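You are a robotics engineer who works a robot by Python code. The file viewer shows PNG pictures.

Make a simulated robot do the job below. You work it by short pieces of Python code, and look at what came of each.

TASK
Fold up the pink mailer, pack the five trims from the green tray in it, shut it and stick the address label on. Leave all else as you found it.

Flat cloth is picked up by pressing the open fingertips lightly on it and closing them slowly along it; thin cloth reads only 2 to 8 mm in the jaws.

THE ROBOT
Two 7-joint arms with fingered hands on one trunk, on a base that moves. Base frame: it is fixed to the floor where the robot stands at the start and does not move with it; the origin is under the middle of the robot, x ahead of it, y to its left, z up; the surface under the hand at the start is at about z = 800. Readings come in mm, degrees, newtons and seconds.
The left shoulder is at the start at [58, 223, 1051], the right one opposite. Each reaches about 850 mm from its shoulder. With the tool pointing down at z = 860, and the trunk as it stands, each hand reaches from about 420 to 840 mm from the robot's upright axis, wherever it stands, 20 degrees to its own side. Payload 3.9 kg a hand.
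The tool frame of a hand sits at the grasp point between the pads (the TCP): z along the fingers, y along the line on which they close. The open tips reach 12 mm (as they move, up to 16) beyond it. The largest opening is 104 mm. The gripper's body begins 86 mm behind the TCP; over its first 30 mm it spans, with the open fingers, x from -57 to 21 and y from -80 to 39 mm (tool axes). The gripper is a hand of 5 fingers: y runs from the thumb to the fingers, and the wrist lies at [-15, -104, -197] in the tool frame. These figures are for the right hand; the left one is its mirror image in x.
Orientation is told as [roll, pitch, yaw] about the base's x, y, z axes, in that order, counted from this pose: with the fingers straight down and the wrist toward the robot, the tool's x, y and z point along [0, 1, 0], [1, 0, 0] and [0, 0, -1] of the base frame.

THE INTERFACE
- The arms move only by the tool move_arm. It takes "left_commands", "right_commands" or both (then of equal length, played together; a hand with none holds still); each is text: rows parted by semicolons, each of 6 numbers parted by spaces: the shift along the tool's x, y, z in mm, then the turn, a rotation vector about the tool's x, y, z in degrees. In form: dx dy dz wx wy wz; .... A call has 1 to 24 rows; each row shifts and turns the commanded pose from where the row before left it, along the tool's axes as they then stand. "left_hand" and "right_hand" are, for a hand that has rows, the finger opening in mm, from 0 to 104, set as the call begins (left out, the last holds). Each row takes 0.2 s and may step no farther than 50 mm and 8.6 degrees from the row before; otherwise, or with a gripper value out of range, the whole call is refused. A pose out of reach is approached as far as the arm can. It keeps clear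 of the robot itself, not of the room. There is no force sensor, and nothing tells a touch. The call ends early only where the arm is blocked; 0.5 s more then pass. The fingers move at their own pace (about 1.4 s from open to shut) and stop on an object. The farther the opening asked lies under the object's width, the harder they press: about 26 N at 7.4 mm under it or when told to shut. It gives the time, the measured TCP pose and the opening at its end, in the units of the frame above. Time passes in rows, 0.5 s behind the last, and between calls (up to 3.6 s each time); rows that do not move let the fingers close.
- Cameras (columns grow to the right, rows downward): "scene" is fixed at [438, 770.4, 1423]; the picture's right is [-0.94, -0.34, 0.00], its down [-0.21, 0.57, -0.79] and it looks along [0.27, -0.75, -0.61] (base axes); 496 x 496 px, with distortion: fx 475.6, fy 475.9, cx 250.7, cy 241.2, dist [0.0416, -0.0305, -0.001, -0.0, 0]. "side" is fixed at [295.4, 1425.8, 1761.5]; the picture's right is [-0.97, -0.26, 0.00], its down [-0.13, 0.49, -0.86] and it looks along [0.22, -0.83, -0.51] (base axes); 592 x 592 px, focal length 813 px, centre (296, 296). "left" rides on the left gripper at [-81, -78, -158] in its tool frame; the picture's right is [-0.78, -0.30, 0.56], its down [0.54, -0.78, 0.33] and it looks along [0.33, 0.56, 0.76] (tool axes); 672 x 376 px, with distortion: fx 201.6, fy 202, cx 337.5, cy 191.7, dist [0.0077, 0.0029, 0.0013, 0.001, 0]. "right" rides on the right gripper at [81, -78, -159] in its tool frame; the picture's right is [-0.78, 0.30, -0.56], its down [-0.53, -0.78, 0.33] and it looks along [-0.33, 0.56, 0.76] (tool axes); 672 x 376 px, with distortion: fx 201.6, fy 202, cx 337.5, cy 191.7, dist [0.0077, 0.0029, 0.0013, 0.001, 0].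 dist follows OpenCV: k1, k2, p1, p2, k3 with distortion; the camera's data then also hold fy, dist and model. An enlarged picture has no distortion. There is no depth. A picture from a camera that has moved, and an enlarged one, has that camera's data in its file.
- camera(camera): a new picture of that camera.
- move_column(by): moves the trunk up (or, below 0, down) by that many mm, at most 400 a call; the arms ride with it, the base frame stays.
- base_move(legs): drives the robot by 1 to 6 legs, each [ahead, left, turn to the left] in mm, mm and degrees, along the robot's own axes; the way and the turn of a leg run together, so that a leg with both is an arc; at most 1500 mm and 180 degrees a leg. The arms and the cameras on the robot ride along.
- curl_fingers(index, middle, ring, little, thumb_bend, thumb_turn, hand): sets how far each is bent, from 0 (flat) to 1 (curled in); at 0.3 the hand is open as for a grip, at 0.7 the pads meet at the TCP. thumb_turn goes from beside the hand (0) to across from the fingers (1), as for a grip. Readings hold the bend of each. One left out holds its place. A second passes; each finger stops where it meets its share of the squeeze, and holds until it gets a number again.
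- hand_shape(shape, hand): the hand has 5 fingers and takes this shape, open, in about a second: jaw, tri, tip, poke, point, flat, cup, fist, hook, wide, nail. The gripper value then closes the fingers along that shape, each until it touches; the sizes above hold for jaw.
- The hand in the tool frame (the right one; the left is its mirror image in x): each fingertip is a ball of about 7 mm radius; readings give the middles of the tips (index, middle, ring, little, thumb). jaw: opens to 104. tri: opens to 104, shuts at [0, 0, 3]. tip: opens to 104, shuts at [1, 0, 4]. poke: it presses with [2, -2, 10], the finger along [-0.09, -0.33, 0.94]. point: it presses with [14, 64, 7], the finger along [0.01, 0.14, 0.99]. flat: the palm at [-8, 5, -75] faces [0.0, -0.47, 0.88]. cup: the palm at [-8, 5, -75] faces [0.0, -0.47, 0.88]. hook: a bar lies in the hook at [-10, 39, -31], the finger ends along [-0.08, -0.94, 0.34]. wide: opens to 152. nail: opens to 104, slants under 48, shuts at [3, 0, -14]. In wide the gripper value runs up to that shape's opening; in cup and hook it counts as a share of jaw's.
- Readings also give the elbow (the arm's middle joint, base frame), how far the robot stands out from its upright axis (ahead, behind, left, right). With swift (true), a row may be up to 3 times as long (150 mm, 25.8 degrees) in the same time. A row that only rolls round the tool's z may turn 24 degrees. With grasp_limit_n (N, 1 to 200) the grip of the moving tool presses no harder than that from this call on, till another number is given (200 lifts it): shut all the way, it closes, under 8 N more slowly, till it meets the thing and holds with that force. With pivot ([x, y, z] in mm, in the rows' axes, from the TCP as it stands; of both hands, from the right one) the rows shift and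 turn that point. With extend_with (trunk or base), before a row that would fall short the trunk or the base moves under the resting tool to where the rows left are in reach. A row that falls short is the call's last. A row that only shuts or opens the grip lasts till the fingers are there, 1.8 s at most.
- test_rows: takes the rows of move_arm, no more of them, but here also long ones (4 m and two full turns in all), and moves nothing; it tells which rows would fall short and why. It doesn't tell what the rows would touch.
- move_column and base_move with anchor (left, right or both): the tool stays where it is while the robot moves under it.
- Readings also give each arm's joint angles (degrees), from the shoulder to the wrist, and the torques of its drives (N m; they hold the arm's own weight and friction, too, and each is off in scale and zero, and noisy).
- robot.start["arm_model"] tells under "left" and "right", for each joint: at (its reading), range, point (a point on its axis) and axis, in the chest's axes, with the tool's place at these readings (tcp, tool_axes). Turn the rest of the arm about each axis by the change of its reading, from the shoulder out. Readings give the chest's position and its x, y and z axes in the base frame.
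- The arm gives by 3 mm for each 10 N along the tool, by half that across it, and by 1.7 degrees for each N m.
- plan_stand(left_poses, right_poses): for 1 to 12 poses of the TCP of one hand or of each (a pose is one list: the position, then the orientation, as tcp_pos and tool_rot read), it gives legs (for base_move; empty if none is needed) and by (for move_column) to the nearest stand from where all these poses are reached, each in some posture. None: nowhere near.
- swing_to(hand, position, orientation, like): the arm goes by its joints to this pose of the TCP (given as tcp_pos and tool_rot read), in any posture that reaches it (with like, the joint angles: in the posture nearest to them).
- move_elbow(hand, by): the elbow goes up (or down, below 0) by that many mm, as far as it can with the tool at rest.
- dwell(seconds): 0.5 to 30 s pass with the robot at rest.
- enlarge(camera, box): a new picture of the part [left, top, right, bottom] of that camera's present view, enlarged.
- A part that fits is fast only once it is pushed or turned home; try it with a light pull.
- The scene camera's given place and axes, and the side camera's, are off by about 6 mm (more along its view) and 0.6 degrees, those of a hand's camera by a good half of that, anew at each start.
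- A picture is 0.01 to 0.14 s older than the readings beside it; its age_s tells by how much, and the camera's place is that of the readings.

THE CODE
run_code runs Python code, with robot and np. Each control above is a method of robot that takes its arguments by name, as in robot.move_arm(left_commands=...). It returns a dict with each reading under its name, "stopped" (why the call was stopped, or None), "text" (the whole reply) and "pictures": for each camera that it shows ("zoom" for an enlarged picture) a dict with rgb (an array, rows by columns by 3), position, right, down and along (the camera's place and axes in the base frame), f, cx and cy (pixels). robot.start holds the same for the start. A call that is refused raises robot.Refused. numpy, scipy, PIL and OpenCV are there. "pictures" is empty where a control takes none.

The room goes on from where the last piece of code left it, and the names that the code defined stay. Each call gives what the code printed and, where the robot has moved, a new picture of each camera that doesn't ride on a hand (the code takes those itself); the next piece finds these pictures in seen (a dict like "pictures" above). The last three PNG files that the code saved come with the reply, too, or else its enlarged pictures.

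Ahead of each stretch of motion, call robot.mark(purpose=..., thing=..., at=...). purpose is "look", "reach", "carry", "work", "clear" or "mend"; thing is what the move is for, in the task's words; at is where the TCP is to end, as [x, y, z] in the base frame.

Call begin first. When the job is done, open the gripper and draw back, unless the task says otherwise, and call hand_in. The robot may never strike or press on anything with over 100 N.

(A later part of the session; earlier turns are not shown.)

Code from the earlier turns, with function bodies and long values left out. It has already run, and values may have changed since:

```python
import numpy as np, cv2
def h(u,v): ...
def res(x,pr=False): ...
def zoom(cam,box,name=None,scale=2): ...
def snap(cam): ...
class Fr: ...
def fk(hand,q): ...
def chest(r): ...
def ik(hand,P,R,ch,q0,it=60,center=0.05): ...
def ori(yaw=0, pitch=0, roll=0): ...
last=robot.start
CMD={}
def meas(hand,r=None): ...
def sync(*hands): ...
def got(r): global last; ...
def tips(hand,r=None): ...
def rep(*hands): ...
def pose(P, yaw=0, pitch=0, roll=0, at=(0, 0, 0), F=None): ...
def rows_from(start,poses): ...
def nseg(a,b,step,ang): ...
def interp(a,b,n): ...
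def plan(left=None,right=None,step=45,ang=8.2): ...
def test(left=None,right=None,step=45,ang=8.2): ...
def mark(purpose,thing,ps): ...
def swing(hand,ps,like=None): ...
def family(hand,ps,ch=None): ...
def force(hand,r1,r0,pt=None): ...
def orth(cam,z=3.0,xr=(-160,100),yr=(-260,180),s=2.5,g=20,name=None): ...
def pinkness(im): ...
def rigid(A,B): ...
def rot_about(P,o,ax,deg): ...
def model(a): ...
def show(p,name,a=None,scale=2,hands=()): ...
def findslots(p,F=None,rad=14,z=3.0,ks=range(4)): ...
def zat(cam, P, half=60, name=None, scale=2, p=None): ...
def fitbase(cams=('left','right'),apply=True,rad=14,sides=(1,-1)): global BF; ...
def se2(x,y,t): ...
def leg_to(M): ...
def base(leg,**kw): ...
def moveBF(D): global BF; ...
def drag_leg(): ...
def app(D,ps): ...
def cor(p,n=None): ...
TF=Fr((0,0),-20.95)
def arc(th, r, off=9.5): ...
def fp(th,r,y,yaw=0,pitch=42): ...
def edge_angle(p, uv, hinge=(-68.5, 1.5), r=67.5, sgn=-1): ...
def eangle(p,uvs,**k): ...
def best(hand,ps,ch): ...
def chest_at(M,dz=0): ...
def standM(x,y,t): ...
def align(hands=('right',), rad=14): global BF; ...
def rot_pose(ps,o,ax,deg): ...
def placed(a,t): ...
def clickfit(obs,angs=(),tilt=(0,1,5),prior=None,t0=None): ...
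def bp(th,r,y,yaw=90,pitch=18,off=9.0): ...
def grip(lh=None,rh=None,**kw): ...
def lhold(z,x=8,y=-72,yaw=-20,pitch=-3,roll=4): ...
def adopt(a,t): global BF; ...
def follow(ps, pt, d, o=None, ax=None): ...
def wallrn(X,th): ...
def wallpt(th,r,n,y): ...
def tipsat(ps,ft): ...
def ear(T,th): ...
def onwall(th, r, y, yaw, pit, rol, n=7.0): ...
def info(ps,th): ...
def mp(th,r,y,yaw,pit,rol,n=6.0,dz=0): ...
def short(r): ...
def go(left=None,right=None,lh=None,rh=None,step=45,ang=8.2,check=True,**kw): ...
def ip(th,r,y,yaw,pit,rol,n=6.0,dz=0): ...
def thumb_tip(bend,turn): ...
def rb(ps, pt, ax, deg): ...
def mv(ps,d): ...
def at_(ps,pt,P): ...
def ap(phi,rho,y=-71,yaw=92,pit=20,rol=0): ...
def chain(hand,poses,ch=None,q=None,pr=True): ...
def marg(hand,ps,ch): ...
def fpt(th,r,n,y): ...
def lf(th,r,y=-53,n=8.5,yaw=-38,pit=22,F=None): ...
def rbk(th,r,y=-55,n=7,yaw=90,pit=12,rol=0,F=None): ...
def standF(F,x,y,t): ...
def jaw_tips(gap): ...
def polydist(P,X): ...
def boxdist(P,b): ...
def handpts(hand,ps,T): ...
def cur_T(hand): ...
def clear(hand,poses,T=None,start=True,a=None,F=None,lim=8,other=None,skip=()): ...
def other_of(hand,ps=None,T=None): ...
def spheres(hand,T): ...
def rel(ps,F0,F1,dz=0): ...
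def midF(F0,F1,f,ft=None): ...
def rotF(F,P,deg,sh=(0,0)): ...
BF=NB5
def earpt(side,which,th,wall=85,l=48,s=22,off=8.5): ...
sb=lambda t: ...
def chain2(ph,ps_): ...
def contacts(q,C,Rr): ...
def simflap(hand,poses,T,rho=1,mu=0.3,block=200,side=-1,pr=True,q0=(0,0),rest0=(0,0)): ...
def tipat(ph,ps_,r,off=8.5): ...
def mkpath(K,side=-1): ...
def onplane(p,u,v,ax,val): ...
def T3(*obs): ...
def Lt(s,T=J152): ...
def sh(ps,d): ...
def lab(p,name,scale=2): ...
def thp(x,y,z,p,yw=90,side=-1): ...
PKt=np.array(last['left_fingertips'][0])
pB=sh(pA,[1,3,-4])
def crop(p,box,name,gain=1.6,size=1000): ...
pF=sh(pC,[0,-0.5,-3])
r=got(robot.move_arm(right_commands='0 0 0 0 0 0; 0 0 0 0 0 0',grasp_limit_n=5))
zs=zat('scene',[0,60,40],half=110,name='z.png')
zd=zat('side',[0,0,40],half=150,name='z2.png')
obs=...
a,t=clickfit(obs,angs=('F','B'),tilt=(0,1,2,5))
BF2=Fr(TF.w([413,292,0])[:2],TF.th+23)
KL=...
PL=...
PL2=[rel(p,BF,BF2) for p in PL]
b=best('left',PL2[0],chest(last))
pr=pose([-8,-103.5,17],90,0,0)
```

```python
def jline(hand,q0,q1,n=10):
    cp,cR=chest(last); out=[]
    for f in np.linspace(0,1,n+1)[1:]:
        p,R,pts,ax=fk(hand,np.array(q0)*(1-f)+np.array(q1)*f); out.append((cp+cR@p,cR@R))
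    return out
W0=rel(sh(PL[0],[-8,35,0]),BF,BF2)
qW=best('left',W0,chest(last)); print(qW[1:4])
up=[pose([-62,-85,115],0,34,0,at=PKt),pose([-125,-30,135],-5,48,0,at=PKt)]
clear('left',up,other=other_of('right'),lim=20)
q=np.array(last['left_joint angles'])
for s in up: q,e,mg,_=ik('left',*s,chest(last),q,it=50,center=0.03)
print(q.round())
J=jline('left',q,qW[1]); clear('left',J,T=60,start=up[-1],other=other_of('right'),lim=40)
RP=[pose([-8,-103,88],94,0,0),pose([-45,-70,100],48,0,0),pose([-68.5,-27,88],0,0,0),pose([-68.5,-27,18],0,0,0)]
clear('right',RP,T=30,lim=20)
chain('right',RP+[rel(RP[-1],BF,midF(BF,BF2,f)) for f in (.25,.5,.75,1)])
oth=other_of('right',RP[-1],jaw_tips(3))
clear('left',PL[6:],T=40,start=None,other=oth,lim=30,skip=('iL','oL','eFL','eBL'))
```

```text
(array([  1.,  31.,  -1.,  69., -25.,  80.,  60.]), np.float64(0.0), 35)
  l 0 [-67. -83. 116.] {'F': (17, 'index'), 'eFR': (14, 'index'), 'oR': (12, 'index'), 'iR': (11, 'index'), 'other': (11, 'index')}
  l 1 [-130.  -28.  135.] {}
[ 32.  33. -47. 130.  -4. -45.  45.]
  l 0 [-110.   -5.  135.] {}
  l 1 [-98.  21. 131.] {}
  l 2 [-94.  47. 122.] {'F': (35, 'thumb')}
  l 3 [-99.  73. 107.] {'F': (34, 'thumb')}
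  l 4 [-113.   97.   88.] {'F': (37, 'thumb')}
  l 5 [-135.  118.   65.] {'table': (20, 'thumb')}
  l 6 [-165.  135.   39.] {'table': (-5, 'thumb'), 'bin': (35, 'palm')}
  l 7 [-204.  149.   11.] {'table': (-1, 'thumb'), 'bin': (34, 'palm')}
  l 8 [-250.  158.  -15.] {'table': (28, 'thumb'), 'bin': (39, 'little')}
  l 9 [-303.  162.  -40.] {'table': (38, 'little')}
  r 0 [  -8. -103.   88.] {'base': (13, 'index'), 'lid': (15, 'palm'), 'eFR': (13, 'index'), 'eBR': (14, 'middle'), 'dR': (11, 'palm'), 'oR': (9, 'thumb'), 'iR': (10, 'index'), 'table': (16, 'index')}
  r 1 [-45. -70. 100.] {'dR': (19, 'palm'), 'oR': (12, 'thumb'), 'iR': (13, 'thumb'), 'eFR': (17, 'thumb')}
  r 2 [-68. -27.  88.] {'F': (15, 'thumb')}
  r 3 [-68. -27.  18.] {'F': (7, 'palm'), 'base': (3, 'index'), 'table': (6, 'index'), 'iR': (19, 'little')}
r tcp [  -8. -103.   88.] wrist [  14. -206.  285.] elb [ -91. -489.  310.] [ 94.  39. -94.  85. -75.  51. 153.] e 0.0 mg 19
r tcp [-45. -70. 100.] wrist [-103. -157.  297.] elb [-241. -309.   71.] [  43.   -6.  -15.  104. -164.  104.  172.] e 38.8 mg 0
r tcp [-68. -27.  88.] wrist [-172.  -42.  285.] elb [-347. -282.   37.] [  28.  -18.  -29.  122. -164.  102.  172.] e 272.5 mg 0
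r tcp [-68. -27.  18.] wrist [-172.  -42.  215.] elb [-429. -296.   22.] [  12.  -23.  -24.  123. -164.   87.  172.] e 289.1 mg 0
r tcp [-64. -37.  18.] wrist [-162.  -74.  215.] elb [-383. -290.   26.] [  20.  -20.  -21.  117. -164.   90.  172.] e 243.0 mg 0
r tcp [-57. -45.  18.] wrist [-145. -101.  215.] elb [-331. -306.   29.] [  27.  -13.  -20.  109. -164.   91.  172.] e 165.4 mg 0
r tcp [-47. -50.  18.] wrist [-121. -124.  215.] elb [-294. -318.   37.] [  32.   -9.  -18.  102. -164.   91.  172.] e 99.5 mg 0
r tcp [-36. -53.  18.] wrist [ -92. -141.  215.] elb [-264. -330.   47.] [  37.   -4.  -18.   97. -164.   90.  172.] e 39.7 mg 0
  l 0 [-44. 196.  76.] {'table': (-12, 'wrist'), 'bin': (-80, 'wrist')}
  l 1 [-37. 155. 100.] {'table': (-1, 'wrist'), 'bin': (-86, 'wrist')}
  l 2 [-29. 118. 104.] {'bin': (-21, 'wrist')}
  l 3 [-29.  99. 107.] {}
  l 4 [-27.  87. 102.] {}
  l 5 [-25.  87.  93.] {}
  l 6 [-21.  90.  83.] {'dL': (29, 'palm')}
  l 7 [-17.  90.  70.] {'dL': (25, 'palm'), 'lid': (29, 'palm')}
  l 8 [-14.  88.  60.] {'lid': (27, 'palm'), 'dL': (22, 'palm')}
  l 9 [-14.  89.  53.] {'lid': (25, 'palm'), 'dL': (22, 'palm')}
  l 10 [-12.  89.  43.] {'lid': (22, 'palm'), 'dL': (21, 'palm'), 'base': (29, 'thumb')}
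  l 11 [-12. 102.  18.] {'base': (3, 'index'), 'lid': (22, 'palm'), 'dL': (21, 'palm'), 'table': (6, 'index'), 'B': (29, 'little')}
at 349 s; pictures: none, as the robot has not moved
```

```python
M0=se2(*last['robot x, y, heading']); M1=M0@se2(75,0,0); ch1=chest_at(M1)
fw=np.r_[M1[:2,2]-M0[:2,2],0]
qW=best('left',W0,ch1); print(qW[1:4])
chain('left',PL2,ch=ch1,q=qW[1])
W0b=(W0[0]-fw,W0[1])
q=np.array(last['left_joint angles'])
for s in up: q,e,mg,_=ik('left',*s,chest(last),q,it=50,center=0.03)
J=jline('left',q,qW[1]); clear('left',J,T=104,start=up[-1],other=other_of('right'),lim=40)
pr=pose([-3,-104,17],91,0,0)
chain('right',[rel(pr,BF,midF(BF,BF2,f)) for f in (0,.25,.5,.75,1)]+[rel(pose([-3,-85,9],90,0,0),BF,BF2)],ch=ch1)
clear('left',PL2[6:],T=40,start=None,F=BF2,other=other_of('right',rel(pose([-3,-85,14],90,0,0),BF,BF2),jaw_tips(45)),lim=30,skip=('iL','oL','eFL','eBL'))
```

```text
(array([-13.,  27.,  10.,  80., -29.,  82.,  61.]), np.float64(0.0), 33)
l tcp [-270.  148.  -40.] wrist [-452.  265.  -97.] elb [-674.  107.   35.] [-11.  29.   2.  81. -25.  76.  57.] e 0.0 mg 39
l tcp [-240.  125.  -47.] wrist [-416.  231. -133.] elb [-642.  100.   20.] [ -5.  25.  -6.  74. -18.  79.  48.] e 0.0 mg 36
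l tcp [-238.  124.  -27.] wrist [-414.  230. -113.] elb [-654.  112.   29.] [ -6.  29.  -9.  79. -14.  75.  47.] e 0.0 mg 40
l tcp [-234.  122.   -5.] wrist [-408.  235.  -88.] elb [-661.  130.   41.] [ -6.  33. -11.  85. -12.  71.  48.] e 0.0 mg 44
l tcp [-223.  115.   26.] wrist [-392.  243.  -43.] elb [-666.  160.   59.] [ -5.  39. -13.  92. -11.  64.  52.] e 0.0 mg 51
l tcp [-208.  121.   44.] wrist [-366.  267.  -17.] elb [-645.  191.   74.] [  2.  44. -18.  91. -11.  64.  58.] e 0.0 mg 51
l tcp [-188.  112.   76.] wrist [-344.  266.   34.] elb [-637.  217.   95.] [  7.  49. -21.  98. -12.  55.  63.] e 0.0 mg 46
l tcp [-153.   91.  100.] wrist [-311.  248.  100.] elb [-613.  253.  129.] [ 18.  55. -31. 106. -18.  39.  73.] e 0.0 mg 38
l tcp [-119.   72.  104.] wrist [-274.  226.  151.] elb [-570.  287.  176.] [ 41.  59. -53. 109. -28.  26.  89.] e 0.0 mg 35
l tcp [-105.   60.  107.] wrist [-253.  208.  183.] elb [-538.  306.  224.] [ 62.  61. -74. 111. -35.  19. 103.] e 0.0 mg 33
l tcp [-94.  53. 102.] wrist [-227.  188.  220.] elb [-490.  314.  305.] [  94.   56. -106.  111.  -43.   13.  122.] e 0.0 mg 33
l tcp [-93.  55.  93.] wrist [-208.  174.  243.] elb [-453.  299.  372.] [ 112.   48. -126.  110.  -41.   11.  129.] e 0.0 mg 21
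l tcp [-93.  60.  83.] wrist [-195.  168.  249.] elb [-430.  284.  403.] [ 118.   42. -134.  108.  -37.   12.  130.] e 0.0 mg 13
l tcp [-90.  63.  70.] wrist [-190.  169.  238.] elb [-422.  282.  399.] [ 117.   41. -134.  107.  -35.   11.  128.] e 0.0 mg 13
l tcp [-87.  64.  60.] wrist [-194.  176.  220.] elb [-430.  291.  372.] [ 111.   44. -130.  106.  -35.   11.  124.] e 0.0 mg 17
l tcp [-87.  64.  53.] wrist [-183.  167.  227.] elb [-409.  276.  398.] [ 116.   38. -136.  105.  -33.   11.  126.] e 0.0 mg 11
l tcp [-86.  66.  43.] wrist [-165.  154.  232.] elb [-380.  251.  424.] [ 120.   30. -142.  103.  -32.   12.  131.] e 0.0 mg 5
l tcp [-96.  74.  18.] wrist [-165.  154.  215.] elb [-368.  243.  422.] [ 119.   28. -145.  102.  -33.   12.  132.] e 0.0 mg 2
  l 0 [-114.   -7.  140.] {}
  l 1 [-108.   17.  139.] {}
  l 2 [-110.   42.  131.] {}
  l 3 [-121.   66.  117.] {}
  l 4 [-141.   88.   98.] {'table': (33, 'thumb')}
  l 5 [-169.  106.   73.] {'table': (21, 'thumb')}
  l 6 [-206.  120.   45.] {'table': (23, 'thumb')}
  l 7 [-252.  129.   16.] {}
  l 8 [-306.  133.  -13.] {}
  l 9 [-368.  132.  -39.] {}
r tcp [  -3. -104.   17.] wrist [  14. -208.  214.] elb [ -45. -504.  237.] [ 76.  46. -82. 103. -98.  50. 169.] e 0.0 mg 3
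r tcp [ 16. -98.  17.] wrist [  55. -196.  214.] elb [ -39. -483.  240.] [ 77.  43. -82.  92. -83.  54. 145.] e 0.0 mg 27
r tcp [ 35. -87.  17.] wrist [  93. -175.  214.] elb [ -32. -450.  243.] [ 79.  37. -83.  80. -72.  61. 125.] e 0.0 mg 47
r tcp [ 52. -72.  17.] wrist [ 127. -145.  214.] elb [ -28. -404.  246.] [ 81.  29. -83.  65. -66.  71. 107.] e 0.0 mg 44
r tcp [ 65. -54.  17.] wrist [ 155. -109.  214.] elb [ -33. -343.  253.] [ 84.  19. -85.  47. -61.  82.  90.] e 0.0 mg 33
r tcp [ 51. -41.   9.] wrist [140. -98. 206.] elb [ -34. -343.  249.] [ 83.  18. -86.  50. -62.  78.  93.] e 0.0 mg 37
  l 0 [-44. 196.  76.] {'bin': (29, 'palm')}
  l 1 [-37. 155. 100.] {'bin': (29, 'palm')}
  l 2 [-29. 118. 104.] {}
  l 3 [-29.  99. 107.] {}
  l 4 [-27.  87. 102.] {}
  l 5 [-25.  87.  93.] {}
  l 6 [-21.  90.  83.] {'dL': (29, 'palm')}
  l 7 [-17.  90.  70.] {'dL': (25, 'palm'), 'lid': (29, 'palm')}
  l 8 [-14.  88.  60.] {'lid': (27, 'palm'), 'dL': (22, 'palm')}
  l 9 [-14.  89.  53.] {'lid': (25, 'palm'), 'dL': (22, 'palm')}
  l 10 [-12.  89.  43.] {'lid': (22, 'palm'), 'dL': (21, 'palm'), 'base': (29, 'thumb')}
  l 11 [-12. 102.  18.] {'base': (3, 'index'), 'lid': (22, 'palm'), 'dL': (21, 'palm'), 'table': (6, 'index'), 'B': (29, 'little')}
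at 349 s; pictures: none, as the robot has not moved
```

```python
def cm(hand,poses,ch,q):
    out=[]
    for s in poses:
        q,e,mg,pts=ik(hand,*s,ch,q,it=40,center=0.03); out.append((mg-5*e,abs(q[5]),q[3]))
    out=np.array(out); return out.min(0).round()
for leg in [(30,0,12),(40,0,8),(25,0,9),(45,0,0),(20,0,15)]:
    M1=M0@se2(*leg); ch1=chest_at(M1)
    qW=best('left',W0,ch1)
    print(leg,cm('left',[W0]+PL2,ch1,qW[1]),cm('right',[rel(pr,BF,midF(BF,BF2,f)) for f in (0,.25,.5,.75,1)]+[rel(pose([-3,-85,9],90,0,0),BF,BF2)],ch1,np.array(last['right_joint angles'])))
```

```text
(30, 0, 12) [30. 26. 57.] [ 5. 44. 47.]
(40, 0, 8) [27. 22. 63.] [ 5. 45. 45.]
(25, 0, 9) [29. 25. 59.] [ 7. 45. 38.]
(45, 0, 0) [20. 18. 70.] [ 8. 46. 25.]
(20, 0, 15) [33. 29. 52.] [ 6. 43. 48.]
at 349 s; pictures: none, as the robot has not moved
```

```python
LEG=(30,0,11); M1=M0@se2(*LEG); ch1=chest_at(M1); D=M1@np.linalg.inv(M0)
qW=best('left',W0,ch1); print(qW[1:4])
W0b=app(np.linalg.inv(D),W0)
J=jline('left',q,qW[1]); clear('left',J,T=104,start=up[-1],other=other_of('right'),lim=30)
print(BF.l(J[-1][0]),BF.l(W0b[0]))
mark('clear','pink mailer: right wall is locked',up[-1])
go(left=up,step=30)
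rep('left')
```

```text
(array([ 12.,  34., -23.,  67., -17.,  77.,  55.]), np.float64(0.0), 38)
  l 0 [-111.  -15.  128.] {}
  l 1 [-98.  -1. 117.] {}
  l 2 [-92.  14. 104.] {}
  l 3 [-93.  29.  87.] {'table': (25, 'thumb')}
  l 4 [-101.   44.   68.] {'table': (5, 'thumb')}
  l 5 [-117.   58.   47.] {'table': (-7, 'thumb'), 'F': (29, 'middle')}
  l 6 [-140.   71.   25.] {'F': (29, 'ring'), 'table': (-4, 'thumb')}
  l 7 [-170.   82.    3.] {'table': (10, 'thumb')}
  l 8 [-207.   92.  -19.] {'table': (20, 'palm')}
  l 9 [-250.  100.  -39.] {}
[-250.2  100.   -38.9] [-254.4  100.8  -39.8]
left t 350.5 box [-128.5  -27.7  137.3] ypr [-5.2 47.9  0. ] err [1.3 0.2 2.1] 0.2 gap 0.1 bend [0.71, 0.93, 0.95, 0.96, 1.0, 1.0]
   tips [-125.8  -30.8  136. ] [-164.5  -15.   166. ] [-172.     0.9  169. ] [-176.6   14.7  171.6] [-161.6  -31.   162.8] 
   q [ 29.8  31.3 -43.9 129.9  -1.8 -45.5  40.5] elb [-568.4  158.9   61.5]
at 350 s; pictures: scene, side
```

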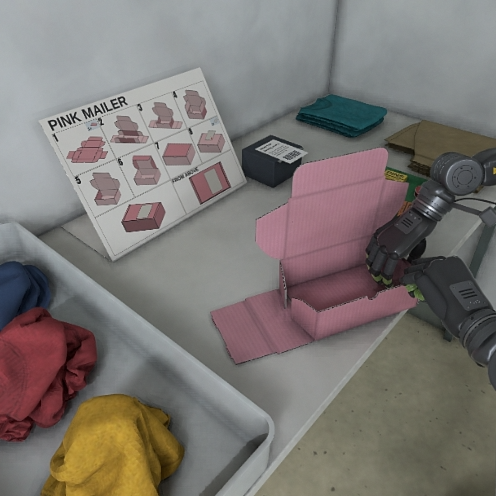

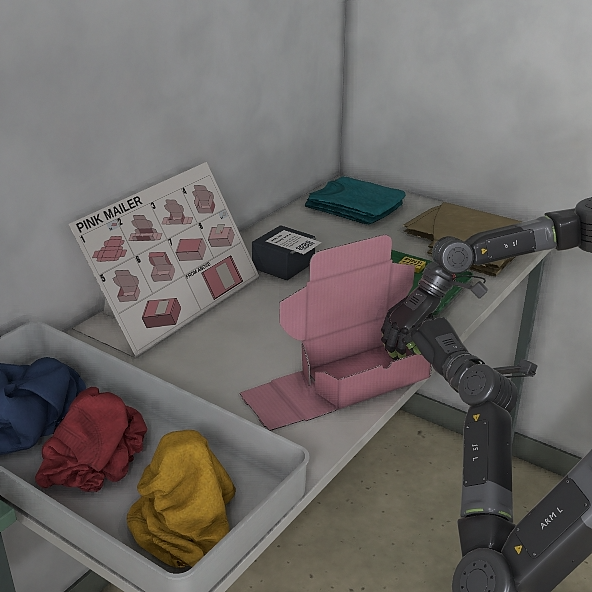

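```python
q=np.array(last['left_joint angles'])
for d in [(-20,45,40),(-35,45,30),(-30,55,55)]:
    W1=rel(sh(PL[0],d),BF,BF2); qW=best('left',W1,ch1); W1b=app(np.linalg.inv(D),W1); print(d,qW[1:4],TF.l(W1[0]))
    J=jline('left',q,qW[1]); clear('left',J,other=other_of('right'),lim=32)
```

```text
(-20, 45, 40) (array([  6.,  39., -19.,  79., -16.,  72.,  58.]), np.float64(0.0), 43) [201.8 557.1   0.2]
  l 0 [-114.  -14.  133.] {}
  l 1 [-106.    1.  126.] {}
  l 2 [-104.   16.  116.] {}
  l 3 [-109.   31.  103.] {}
  l 4 [-120.   46.   88.] {}
  l 5 [-137.   59.   71.] {}
  l 6 [-161.   70.   53.] {}
  l 7 [-192.   81.   34.] {}
  l 8 [-229.   90.   15.] {}
  l 9 [-271.   99.   -2.] {}
(-35, 45, 30) (array([  3.,  37., -16.,  80., -18.,  73.,  58.]), np.float64(0.0), 42) [188.  551.2  -9.8]
  l 0 [-115.  -14.  134.] {}
  l 1 [-107.    1.  128.] {}
  l 2 [-106.   16.  118.] {}
  l 3 [-111.   31.  105.] {}
  l 4 [-123.   45.   90.] {}
  l 5 [-141.   57.   72.] {}
  l 6 [-167.   67.   53.] {}
  l 7 [-199.   76.   32.] {}
  l 8 [-237.   84.   12.] {}
  l 9 [-281.   91.   -7.] {}
(-30, 55, 55) (array([  3.,  41., -15.,  84., -16.,  71.,  60.]), np.float64(0.0), 44) [188.7 562.4  15.2]
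  l 0 [-116.  -13.  136.] {}
  l 1 [-110.    3.  131.] {}
  l 2 [-110.   20.  123.] {}
  l 3 [-116.   35.  113.] {}
  l 4 [-129.   50.  101.] {}
  l 5 [-148.   64.   86.] {}
  l 6 [-172.   76.   71.] {}
  l 7 [-203.   87.   54.] {}
  l 8 [-240.   96.   37.] {}
  l 9 [-283.  105.   21.] {}
at 350 s; pictures: none, as the robot has not moved
```

```python
W1=rel(sh(PL[0],(-20,45,40)),BF,BF2); qW=best('left',W1,ch1); W1b=app(np.linalg.inv(D),W1)
mark('reach','pink mailer: left side flap',W1)
r=swing('left',W1b,like=qW[1]); print(r['stopped'])
got(robot.hand_shape(shape='jaw',hand='left'))
sync('right')
pr=pose([-3,-104,17],93,0,0)
mark('reach','pink mailer: right wall',pr)
go(right=[pr]*3,left=[CMD['left']]*3,rh=0,lh=40)
rep()
```

```text
Traceback (most recent call last):
  File "code234", line 3, in <module>
    r=swing('left',W1b,like=qW[1]); print(r['stopped'])
  File "code14", line 9, in swing
    r=got(robot.swing_to(**kw)); CMD[hand]=ps; return r
          ~~~~~~~~~~~~~~^^^^^^
Refused: it found no way there; nothing moved
at 350 s; pictures: scene, side
```

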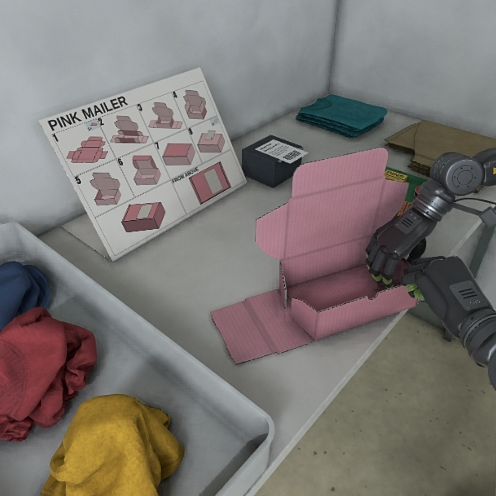

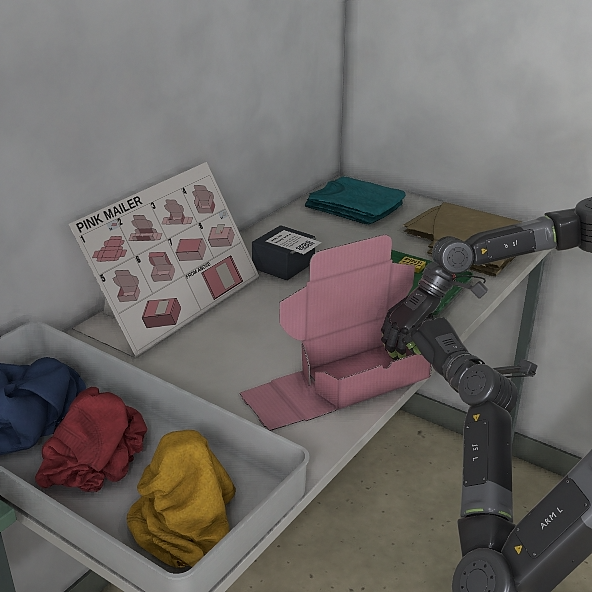

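```python
sync('left')
def trows(hand,poses,start=None):
    r=robot.test_rows(**{hand+'_commands':rows_from(start or CMD[hand],poses)}); print(r['text'][:1500]); return r
J=jline('left',q,qW[1],n=16); J[-1]=W1b
r=trows('left',J)
PLb=[app(np.linalg.inv(D),p) for p in PL2]
r=trows('left',J[1::2]+PLb[:16])
```

```text
every row is in reach
left fingertips at the last pose, as now bent (base frame): [[374.0, 369.0, 798.0], [382.0, 419.0, 805.0], [398.0, 428.0, 804.0], [411.0, 435.0, 803.0], [368.0, 412.0, 804.0]]
every row is in reach
left fingertips at the last pose, as now bent (base frame): [[413.0, 124.0, 848.0], [426.0, 136.0, 896.0], [442.0, 138.0, 904.0], [455.0, 139.0, 909.0], [410.0, 137.0, 891.0]]
at 350 s; pictures: scene, side
```

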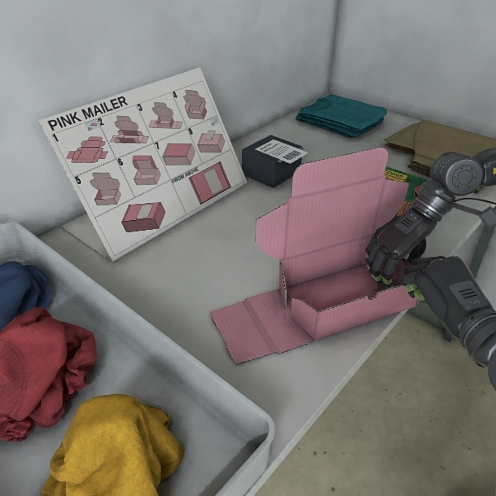

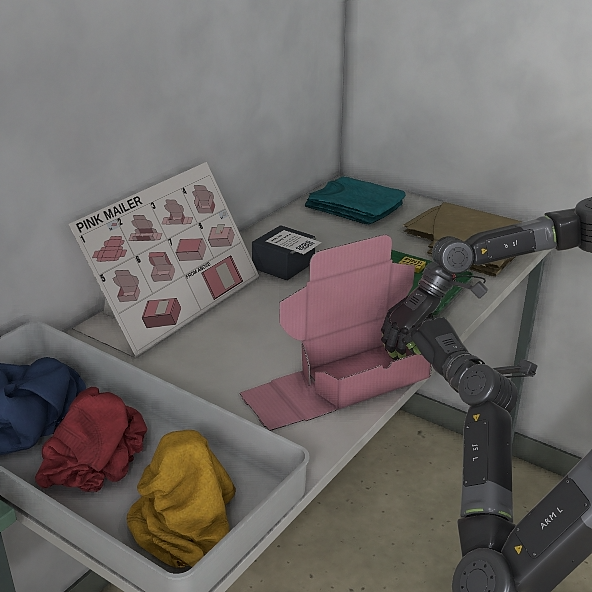

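```python
sync('right')
pr=pose([-3,-104,17],93,0,0)
mark('reach','pink mailer: left side flap',W1)
ok=go(left=J,right=[pr],rh=0,check=False); print(ok)
rep()
```

```text
True
left t 354.8 box [-269.7  100.9   -0.2] ypr [-40.9  76.7   1.2] err [ 0.2 -0.4 -0.4] 0.5 gap 0.1 bend [0.71, 0.93, 0.95, 0.96, 1.0, 1.0]
   tips [-269.    96.7    0.1] [-299.4  137.6    7.2] [-296.7  155.2    5.6] [-293.1  169.5    5.1] [-305.2  122.2    6.3] 
   q [ 10.5  46.2 -31.7  79.6  -3.6  70.   49.3] elb [-684.2  179.8   83.5]
right t 354.8 box [  -7.8 -102.4   19.1] ypr [93.1 -0.  -0.2] err [-4.8  1.6  2.1] 0.2 gap 4.5 bend [0.7, 0.7, 0.7, 0.71, 0.68, 1.0]
   tips [-17.6 -94.9  16.2] [  1.8 -94.2  16.1] [ 18.7 -93.6  19.3] [ 32.4 -94.6  32.3] [  -9.2 -112.6   15.4] 
   q [ 86.2  37.9 -93.8  83.5 -79.8  45.8 152.1] elb [ -95.2 -483.8  271.3]
at 355 s; pictures: scene, side
```

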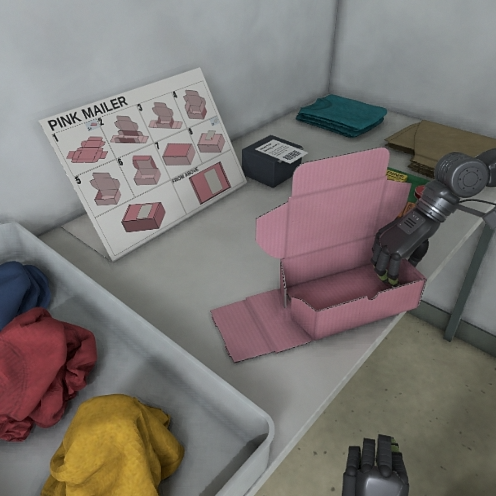

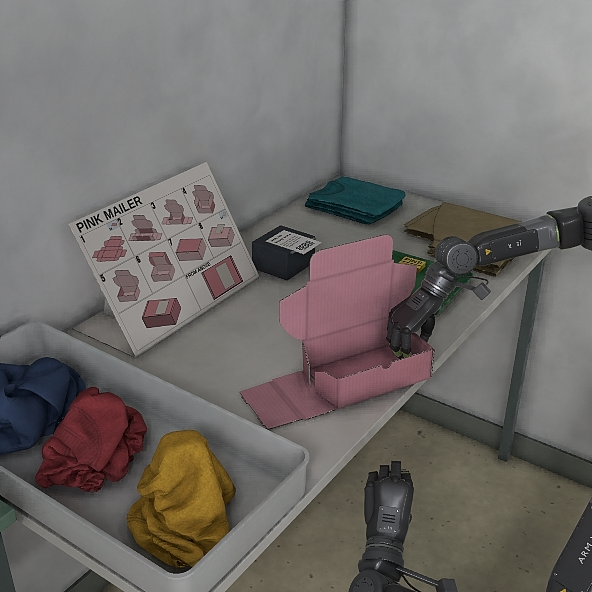

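```python
sync('right')
g0=CMD['right']
g1=rel(g0,BF,BF2)
mark('carry','pink mailer: turn it so that the left flap overhangs',g1)
got(robot.hand_shape(shape='jaw',hand='left'))
Dm=base(leg_to(M1),anchor='right'); print(last['stopped'],last['robot x, y, heading'])
rep()
path=[rel(g0,BF,midF(BF,BF2,f)) for f in (.25,.5,.75,1)]
chain('right',path)
print([TF.l(midF(BF,BF2,f).w([-63,248,0])).round() for f in (0,.25,.5,.75,1)])
```

```text
None [-51.4, 321.6, -8.9]
left t 358.1 box [-315.2  161.7   -0.1] ypr [-29.8  76.7   1.2] err [ 4.  -3.6 -0.3] 0.4 gap 103.0 bend [0.31, 0.3, 0.3, 0.32, 0.3, 0.97]
   tips [-304.4  148.9   54. ] [-294.8  162.8   55.9] [-289.7  179.2   58.8] [-299.   201.    58.9] [-325.1  167.7  -58.9] 
   q [ 10.5  46.2 -31.7  79.7  -3.6  69.8  49.3] elb [-739.6  158.2   83.8]
right t 358.1 box [  -7.8 -102.3   19.4] ypr [93.1  0.1 -0.2] err [-0.   0.1  0.3] 0.1 gap 3.4 bend [0.69, 0.7, 0.71, 0.71, 0.68, 1.0]
   tips [ -8.7 -93.8  16.2] [  3.6 -93.7  16.6] [ 19.7 -95.1  20.6] [ 34.8 -93.5  30.8] [  -6.5 -112.2   16.7] 
   q [ 86.2  58.7 -96.  102.5 -88.6  41.4 164.7] elb [ -45.1 -495.6  284. ]
r tcp [ 11. -98.  19.] wrist [  53. -194.  216.] elb [ -42. -477.  270.] [ 83.  55. -90.  91. -74.  49. 139.] e 0.0 mg 33
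r tcp [ 30. -88.  19.] wrist [  91. -173.  216.] elb [ -38. -445.  259.] [ 81.  49. -85.  79. -67.  60. 120.] e 0.0 mg 52
r tcp [ 47. -74.  19.] wrist [ 125. -145.  216.] elb [ -35. -399.  255.] [ 81.  41. -83.  65. -62.  72. 103.] e 0.0 mg 43
r tcp [ 61. -56.  19.] wrist [ 152. -109.  216.] elb [ -40. -339.  258.] [ 83.  30. -85.  46. -60.  83.  87.] e 0.0 mg 32
[array([468., 522.,   0.]), array([413., 533.,   0.]), array([358., 532.,   0.]), array([306., 519.,   0.]), array([258., 496.,   0.])]
at 358 s; pictures: scene, side
```

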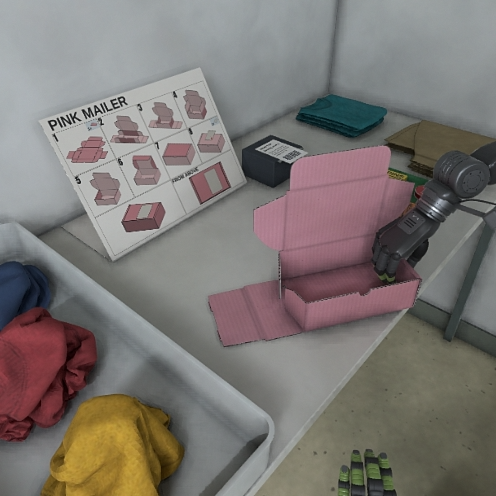

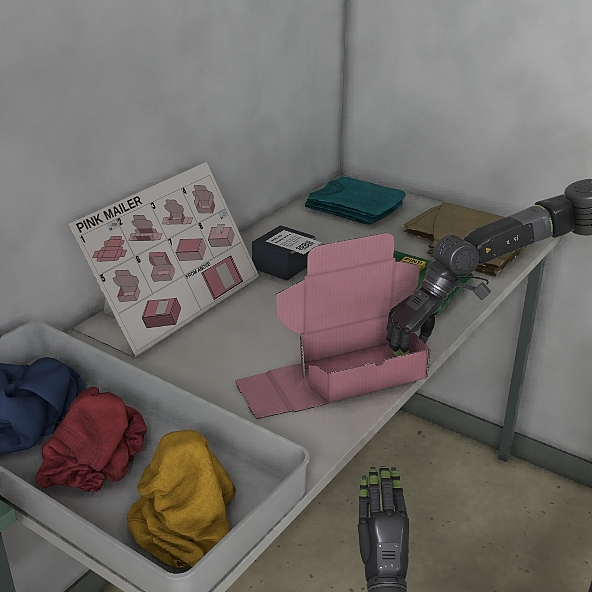

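```python
zs=zat('scene',[0,40,40],half=170,name='z.png')
zd=zat('side',[0,40,40],half=190,name='z2.png')
R=snap('right'); lab(R,'r.png')
```

```text
at 358 s; pictures: z.png, z2.png, r.png
```

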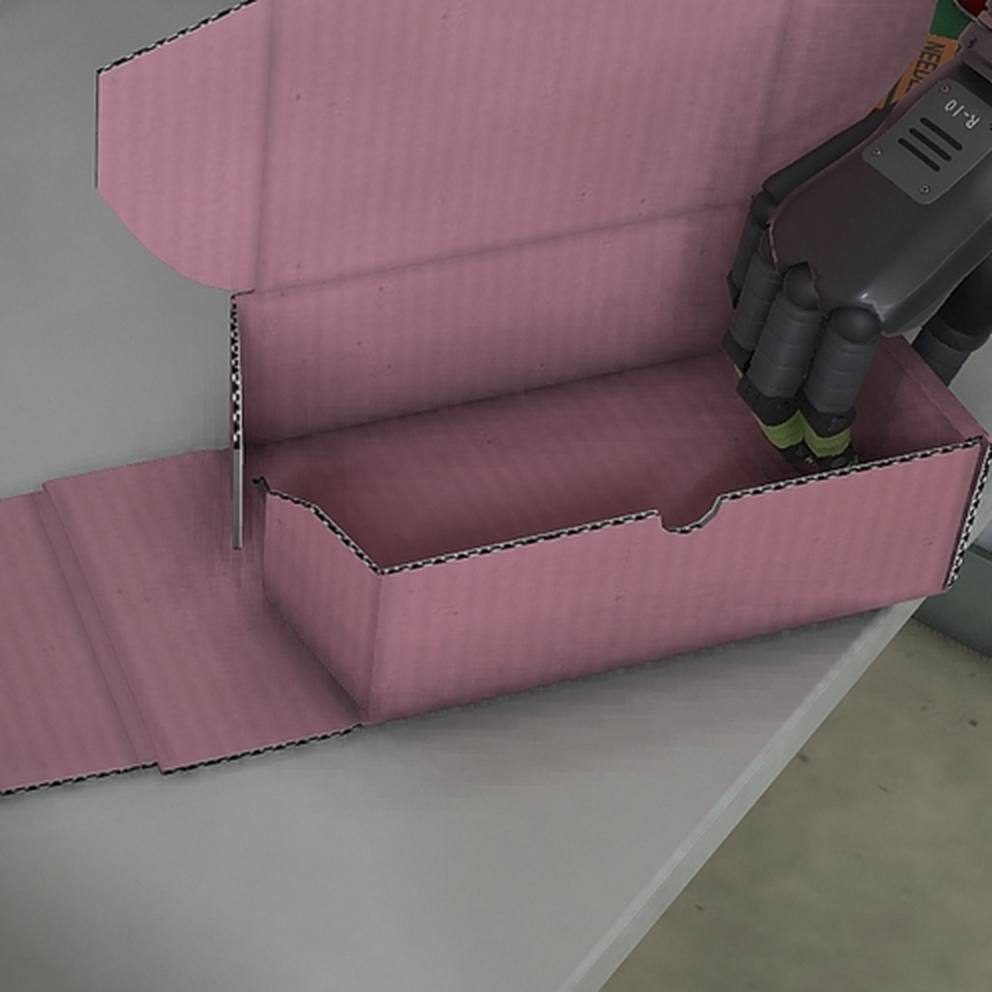

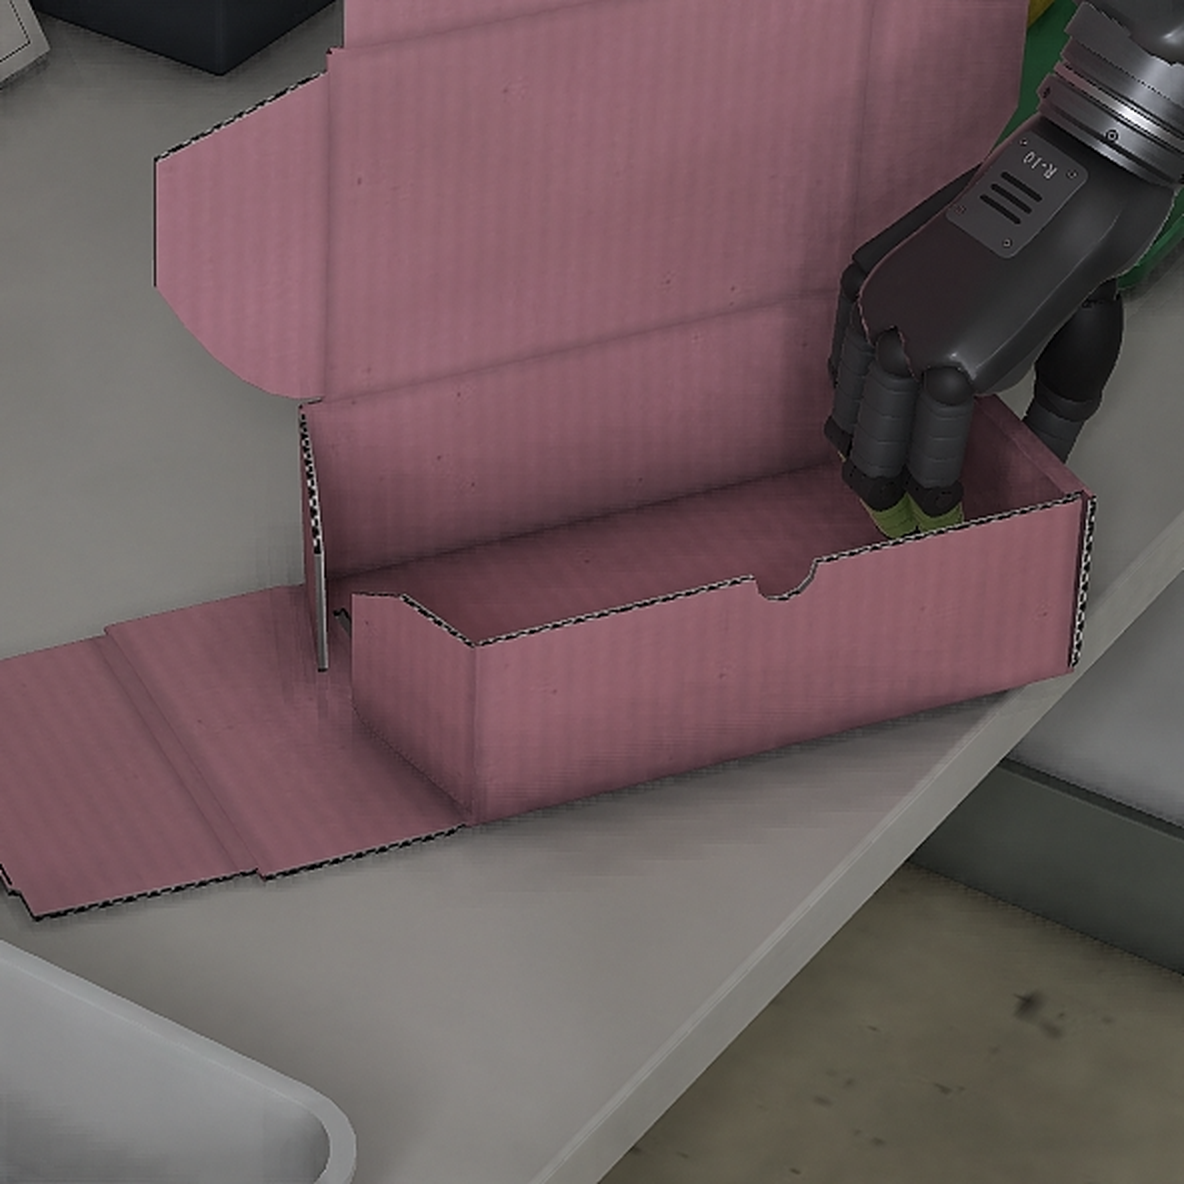

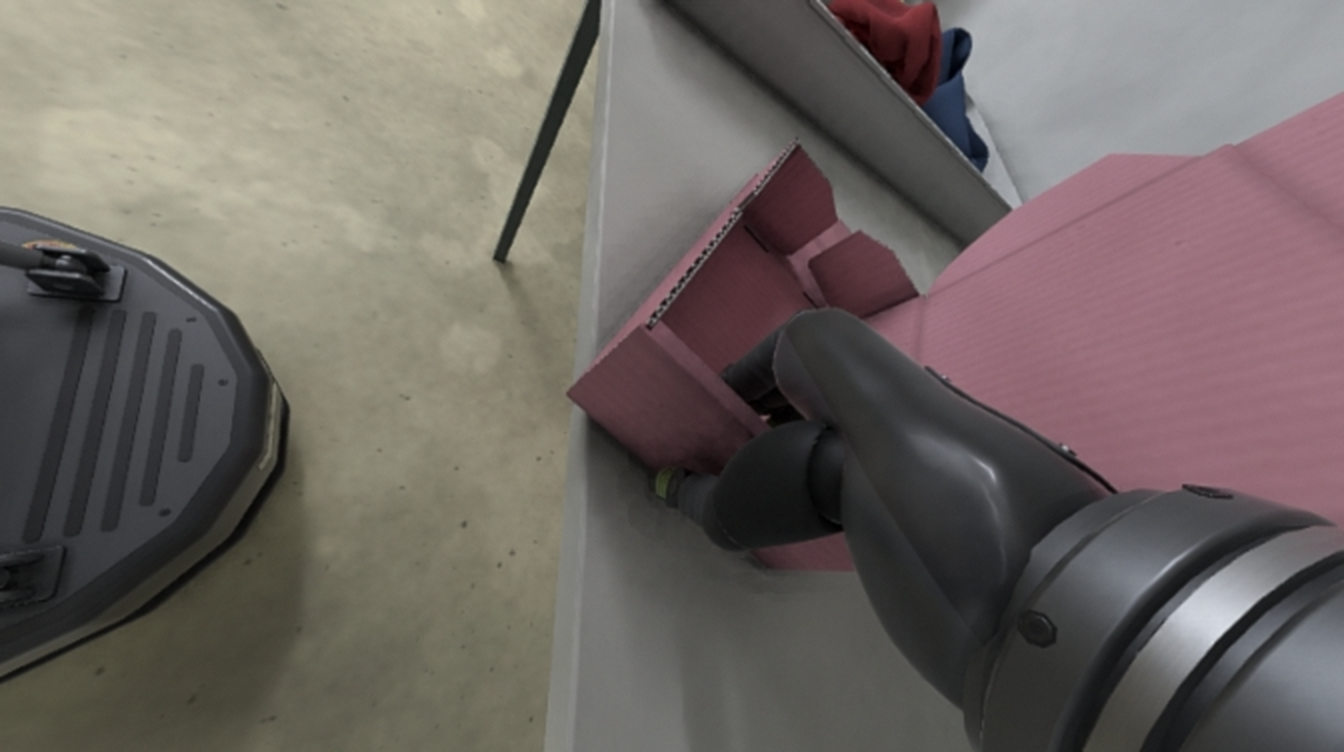

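```python
Rr=R
obs=[(zs,380,573,'F',5),(zs,368,720,'F',6),(zs,233,296,'B',2),(zs,231,449,'B',3),(zs,979,439,'F',1),(zs,946,588,'oR',0),(zs,163,772,'oL',1),(zs,43,482,'oL',2),
     (zd,476,645,'F',5),(zd,470,822,'F',6),(zd,301,406,'B',2),(zd,306,585,'B',3),(zd,1081,495,'F',1),(zd,1072,668,'oR',0),(zd,264,878,'oL',1),(zd,105,628,'oL',2)]
a,t=clickfit(obs,angs=('F','B'),tilt=(0,1,2,3,4,5)); 
a,t=clickfit(obs,angs=('F','B'),tilt=(0,1,2,5)); adopt(a,t); rep('right')
g0=CMD['right']
path=[rel(g0,BF,midF(BF,BF2,f)) for f in (.25,.5,.75,1)]
chain('right',path)
print([TF.l(midF(BF,BF2,f).w([63,248,0])).round() for f in (0,.25,.5,.75,1)])
```

```text
pose [15.4 -2.7  2.6 -0.9 -0.1 -6.8] {'F': 89.3, 'B': 86.3} resid [0.6 0.2 0.2 0.4 0.7 0.8 0.4 0.1 0.  1.2 0.5 0.5 1.9 0.6 0.1 0.2]
pose [14.6 -1.7  2.6  0.   0.  -6.3] {'F': 90.0, 'B': 86.4} resid [1.9 0.6 0.1 0.5 1.1 1.5 0.1 0.8 1.5 1.7 0.1 0.5 1.9 1.4 0.9 0.7]
BF [494.2  93.6 799. ] -53.4 TF [428.1 264.1   0. ]
right t 358.1 box [ -11.2 -102.5   19.4] ypr [99.5  0.1 -0.2] err [-0.   0.1  0.3] 0.1 gap 3.4 bend [0.69, 0.7, 0.71, 0.71, 0.68, 1.0]
   tips [-13.  -94.2  16.2] [ -0.8 -92.6  16.6] [ 15.3 -92.3  20.6] [ 30.2 -89.   30.8] [  -8.8 -112.2   16.7] 
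   q [ 86.2  58.7 -96.  102.5 -88.6  41.4 164.7] elb [  -4.7 -497.4  284. ]
r tcp [  7. -98.  19.] wrist [  61. -188.  216.] elb [  -4. -480.  270.] [ 82.  55. -89.  91. -73.  50. 137.] e 0.0 mg 35
r tcp [ 24. -88.  19.] wrist [  98. -162.  216.] elb [  -3. -445.  259.] [ 81.  49. -85.  78. -66.  62. 116.] e 0.0 mg 53
r tcp [ 39. -73.  19.] wrist [ 129. -127.  216.] elb [  -6. -395.  255.] [ 82.  40. -84.  63. -61.  75.  99.] e 0.0 mg 40
r tcp [ 50. -52.  19.] wrist [151. -83. 216.] elb [ -21. -329.  260.] [ 84.  28. -86.  43. -59.  87.  80.] e 0.0 mg 28
[array([614., 440.,   0.]), array([563., 486.,   0.]), array([504., 520.,   0.]), array([440., 540.,   0.]), array([374., 545.,   0.])]
at 358 s; pictures: none, as the robot has not moved
```

```python
path[-1]=(path[-1][0]+[0,0,-2],path[-1][1])
mark('carry','pink mailer: turn it so that the left flap overhangs',path[-1])
go(right=path,left=[CMD['left']],lh=40,ang=5)
BF=BF2
rep()
zs=zat('scene',[0,60,40],half=190,name='z.png')
zd=zat('side',[0,60,40],half=210,name='z2.png')
Lp=snap('left'); lab(Lp,'l.png')
```

```text
left t 360.9 box [-89.3 325.   -0.3] ypr [-78.8  76.8   1.2] err [ 0.1 -5.1 -0.5] 0.3 gap 39.7 bend [0.55, 0.54, 0.54, 0.54, 0.55, 1.0]
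   tips [-93.1 313.9  24.3] [-77.1 317.9  25.5] [-60.7 325.5  27.4] [-49.5 339.2  31.8] [-89.7 328.4 -27.2] 
   q [ 10.4  46.2 -31.7  79.8  -3.6  69.8  49.3] elb [-369.3  647.1   82.1]
right t 360.9 box [ -12.9 -102.6   17.1] ypr [99.4  0.1 -0.3] err [-1.8 -0.   0. ] 0.1 gap 2.7 bend [0.69, 0.7, 0.7, 0.71, 0.69, 1.0]
   tips [-21.6 -94.7  14.1] [ -4.4 -93.4  14.3] [ 13.3 -91.7  16.3] [ 27.5 -91.4  28.9] [ -11.9 -111.8   14. ] 
   q [ 83.9  29.  -85.5  44.5 -59.2  86.6  80.9] elb [-284.1 -204.5  262. ]
at 361 s; pictures: scene, side, z.png, z2.png, l.png
```

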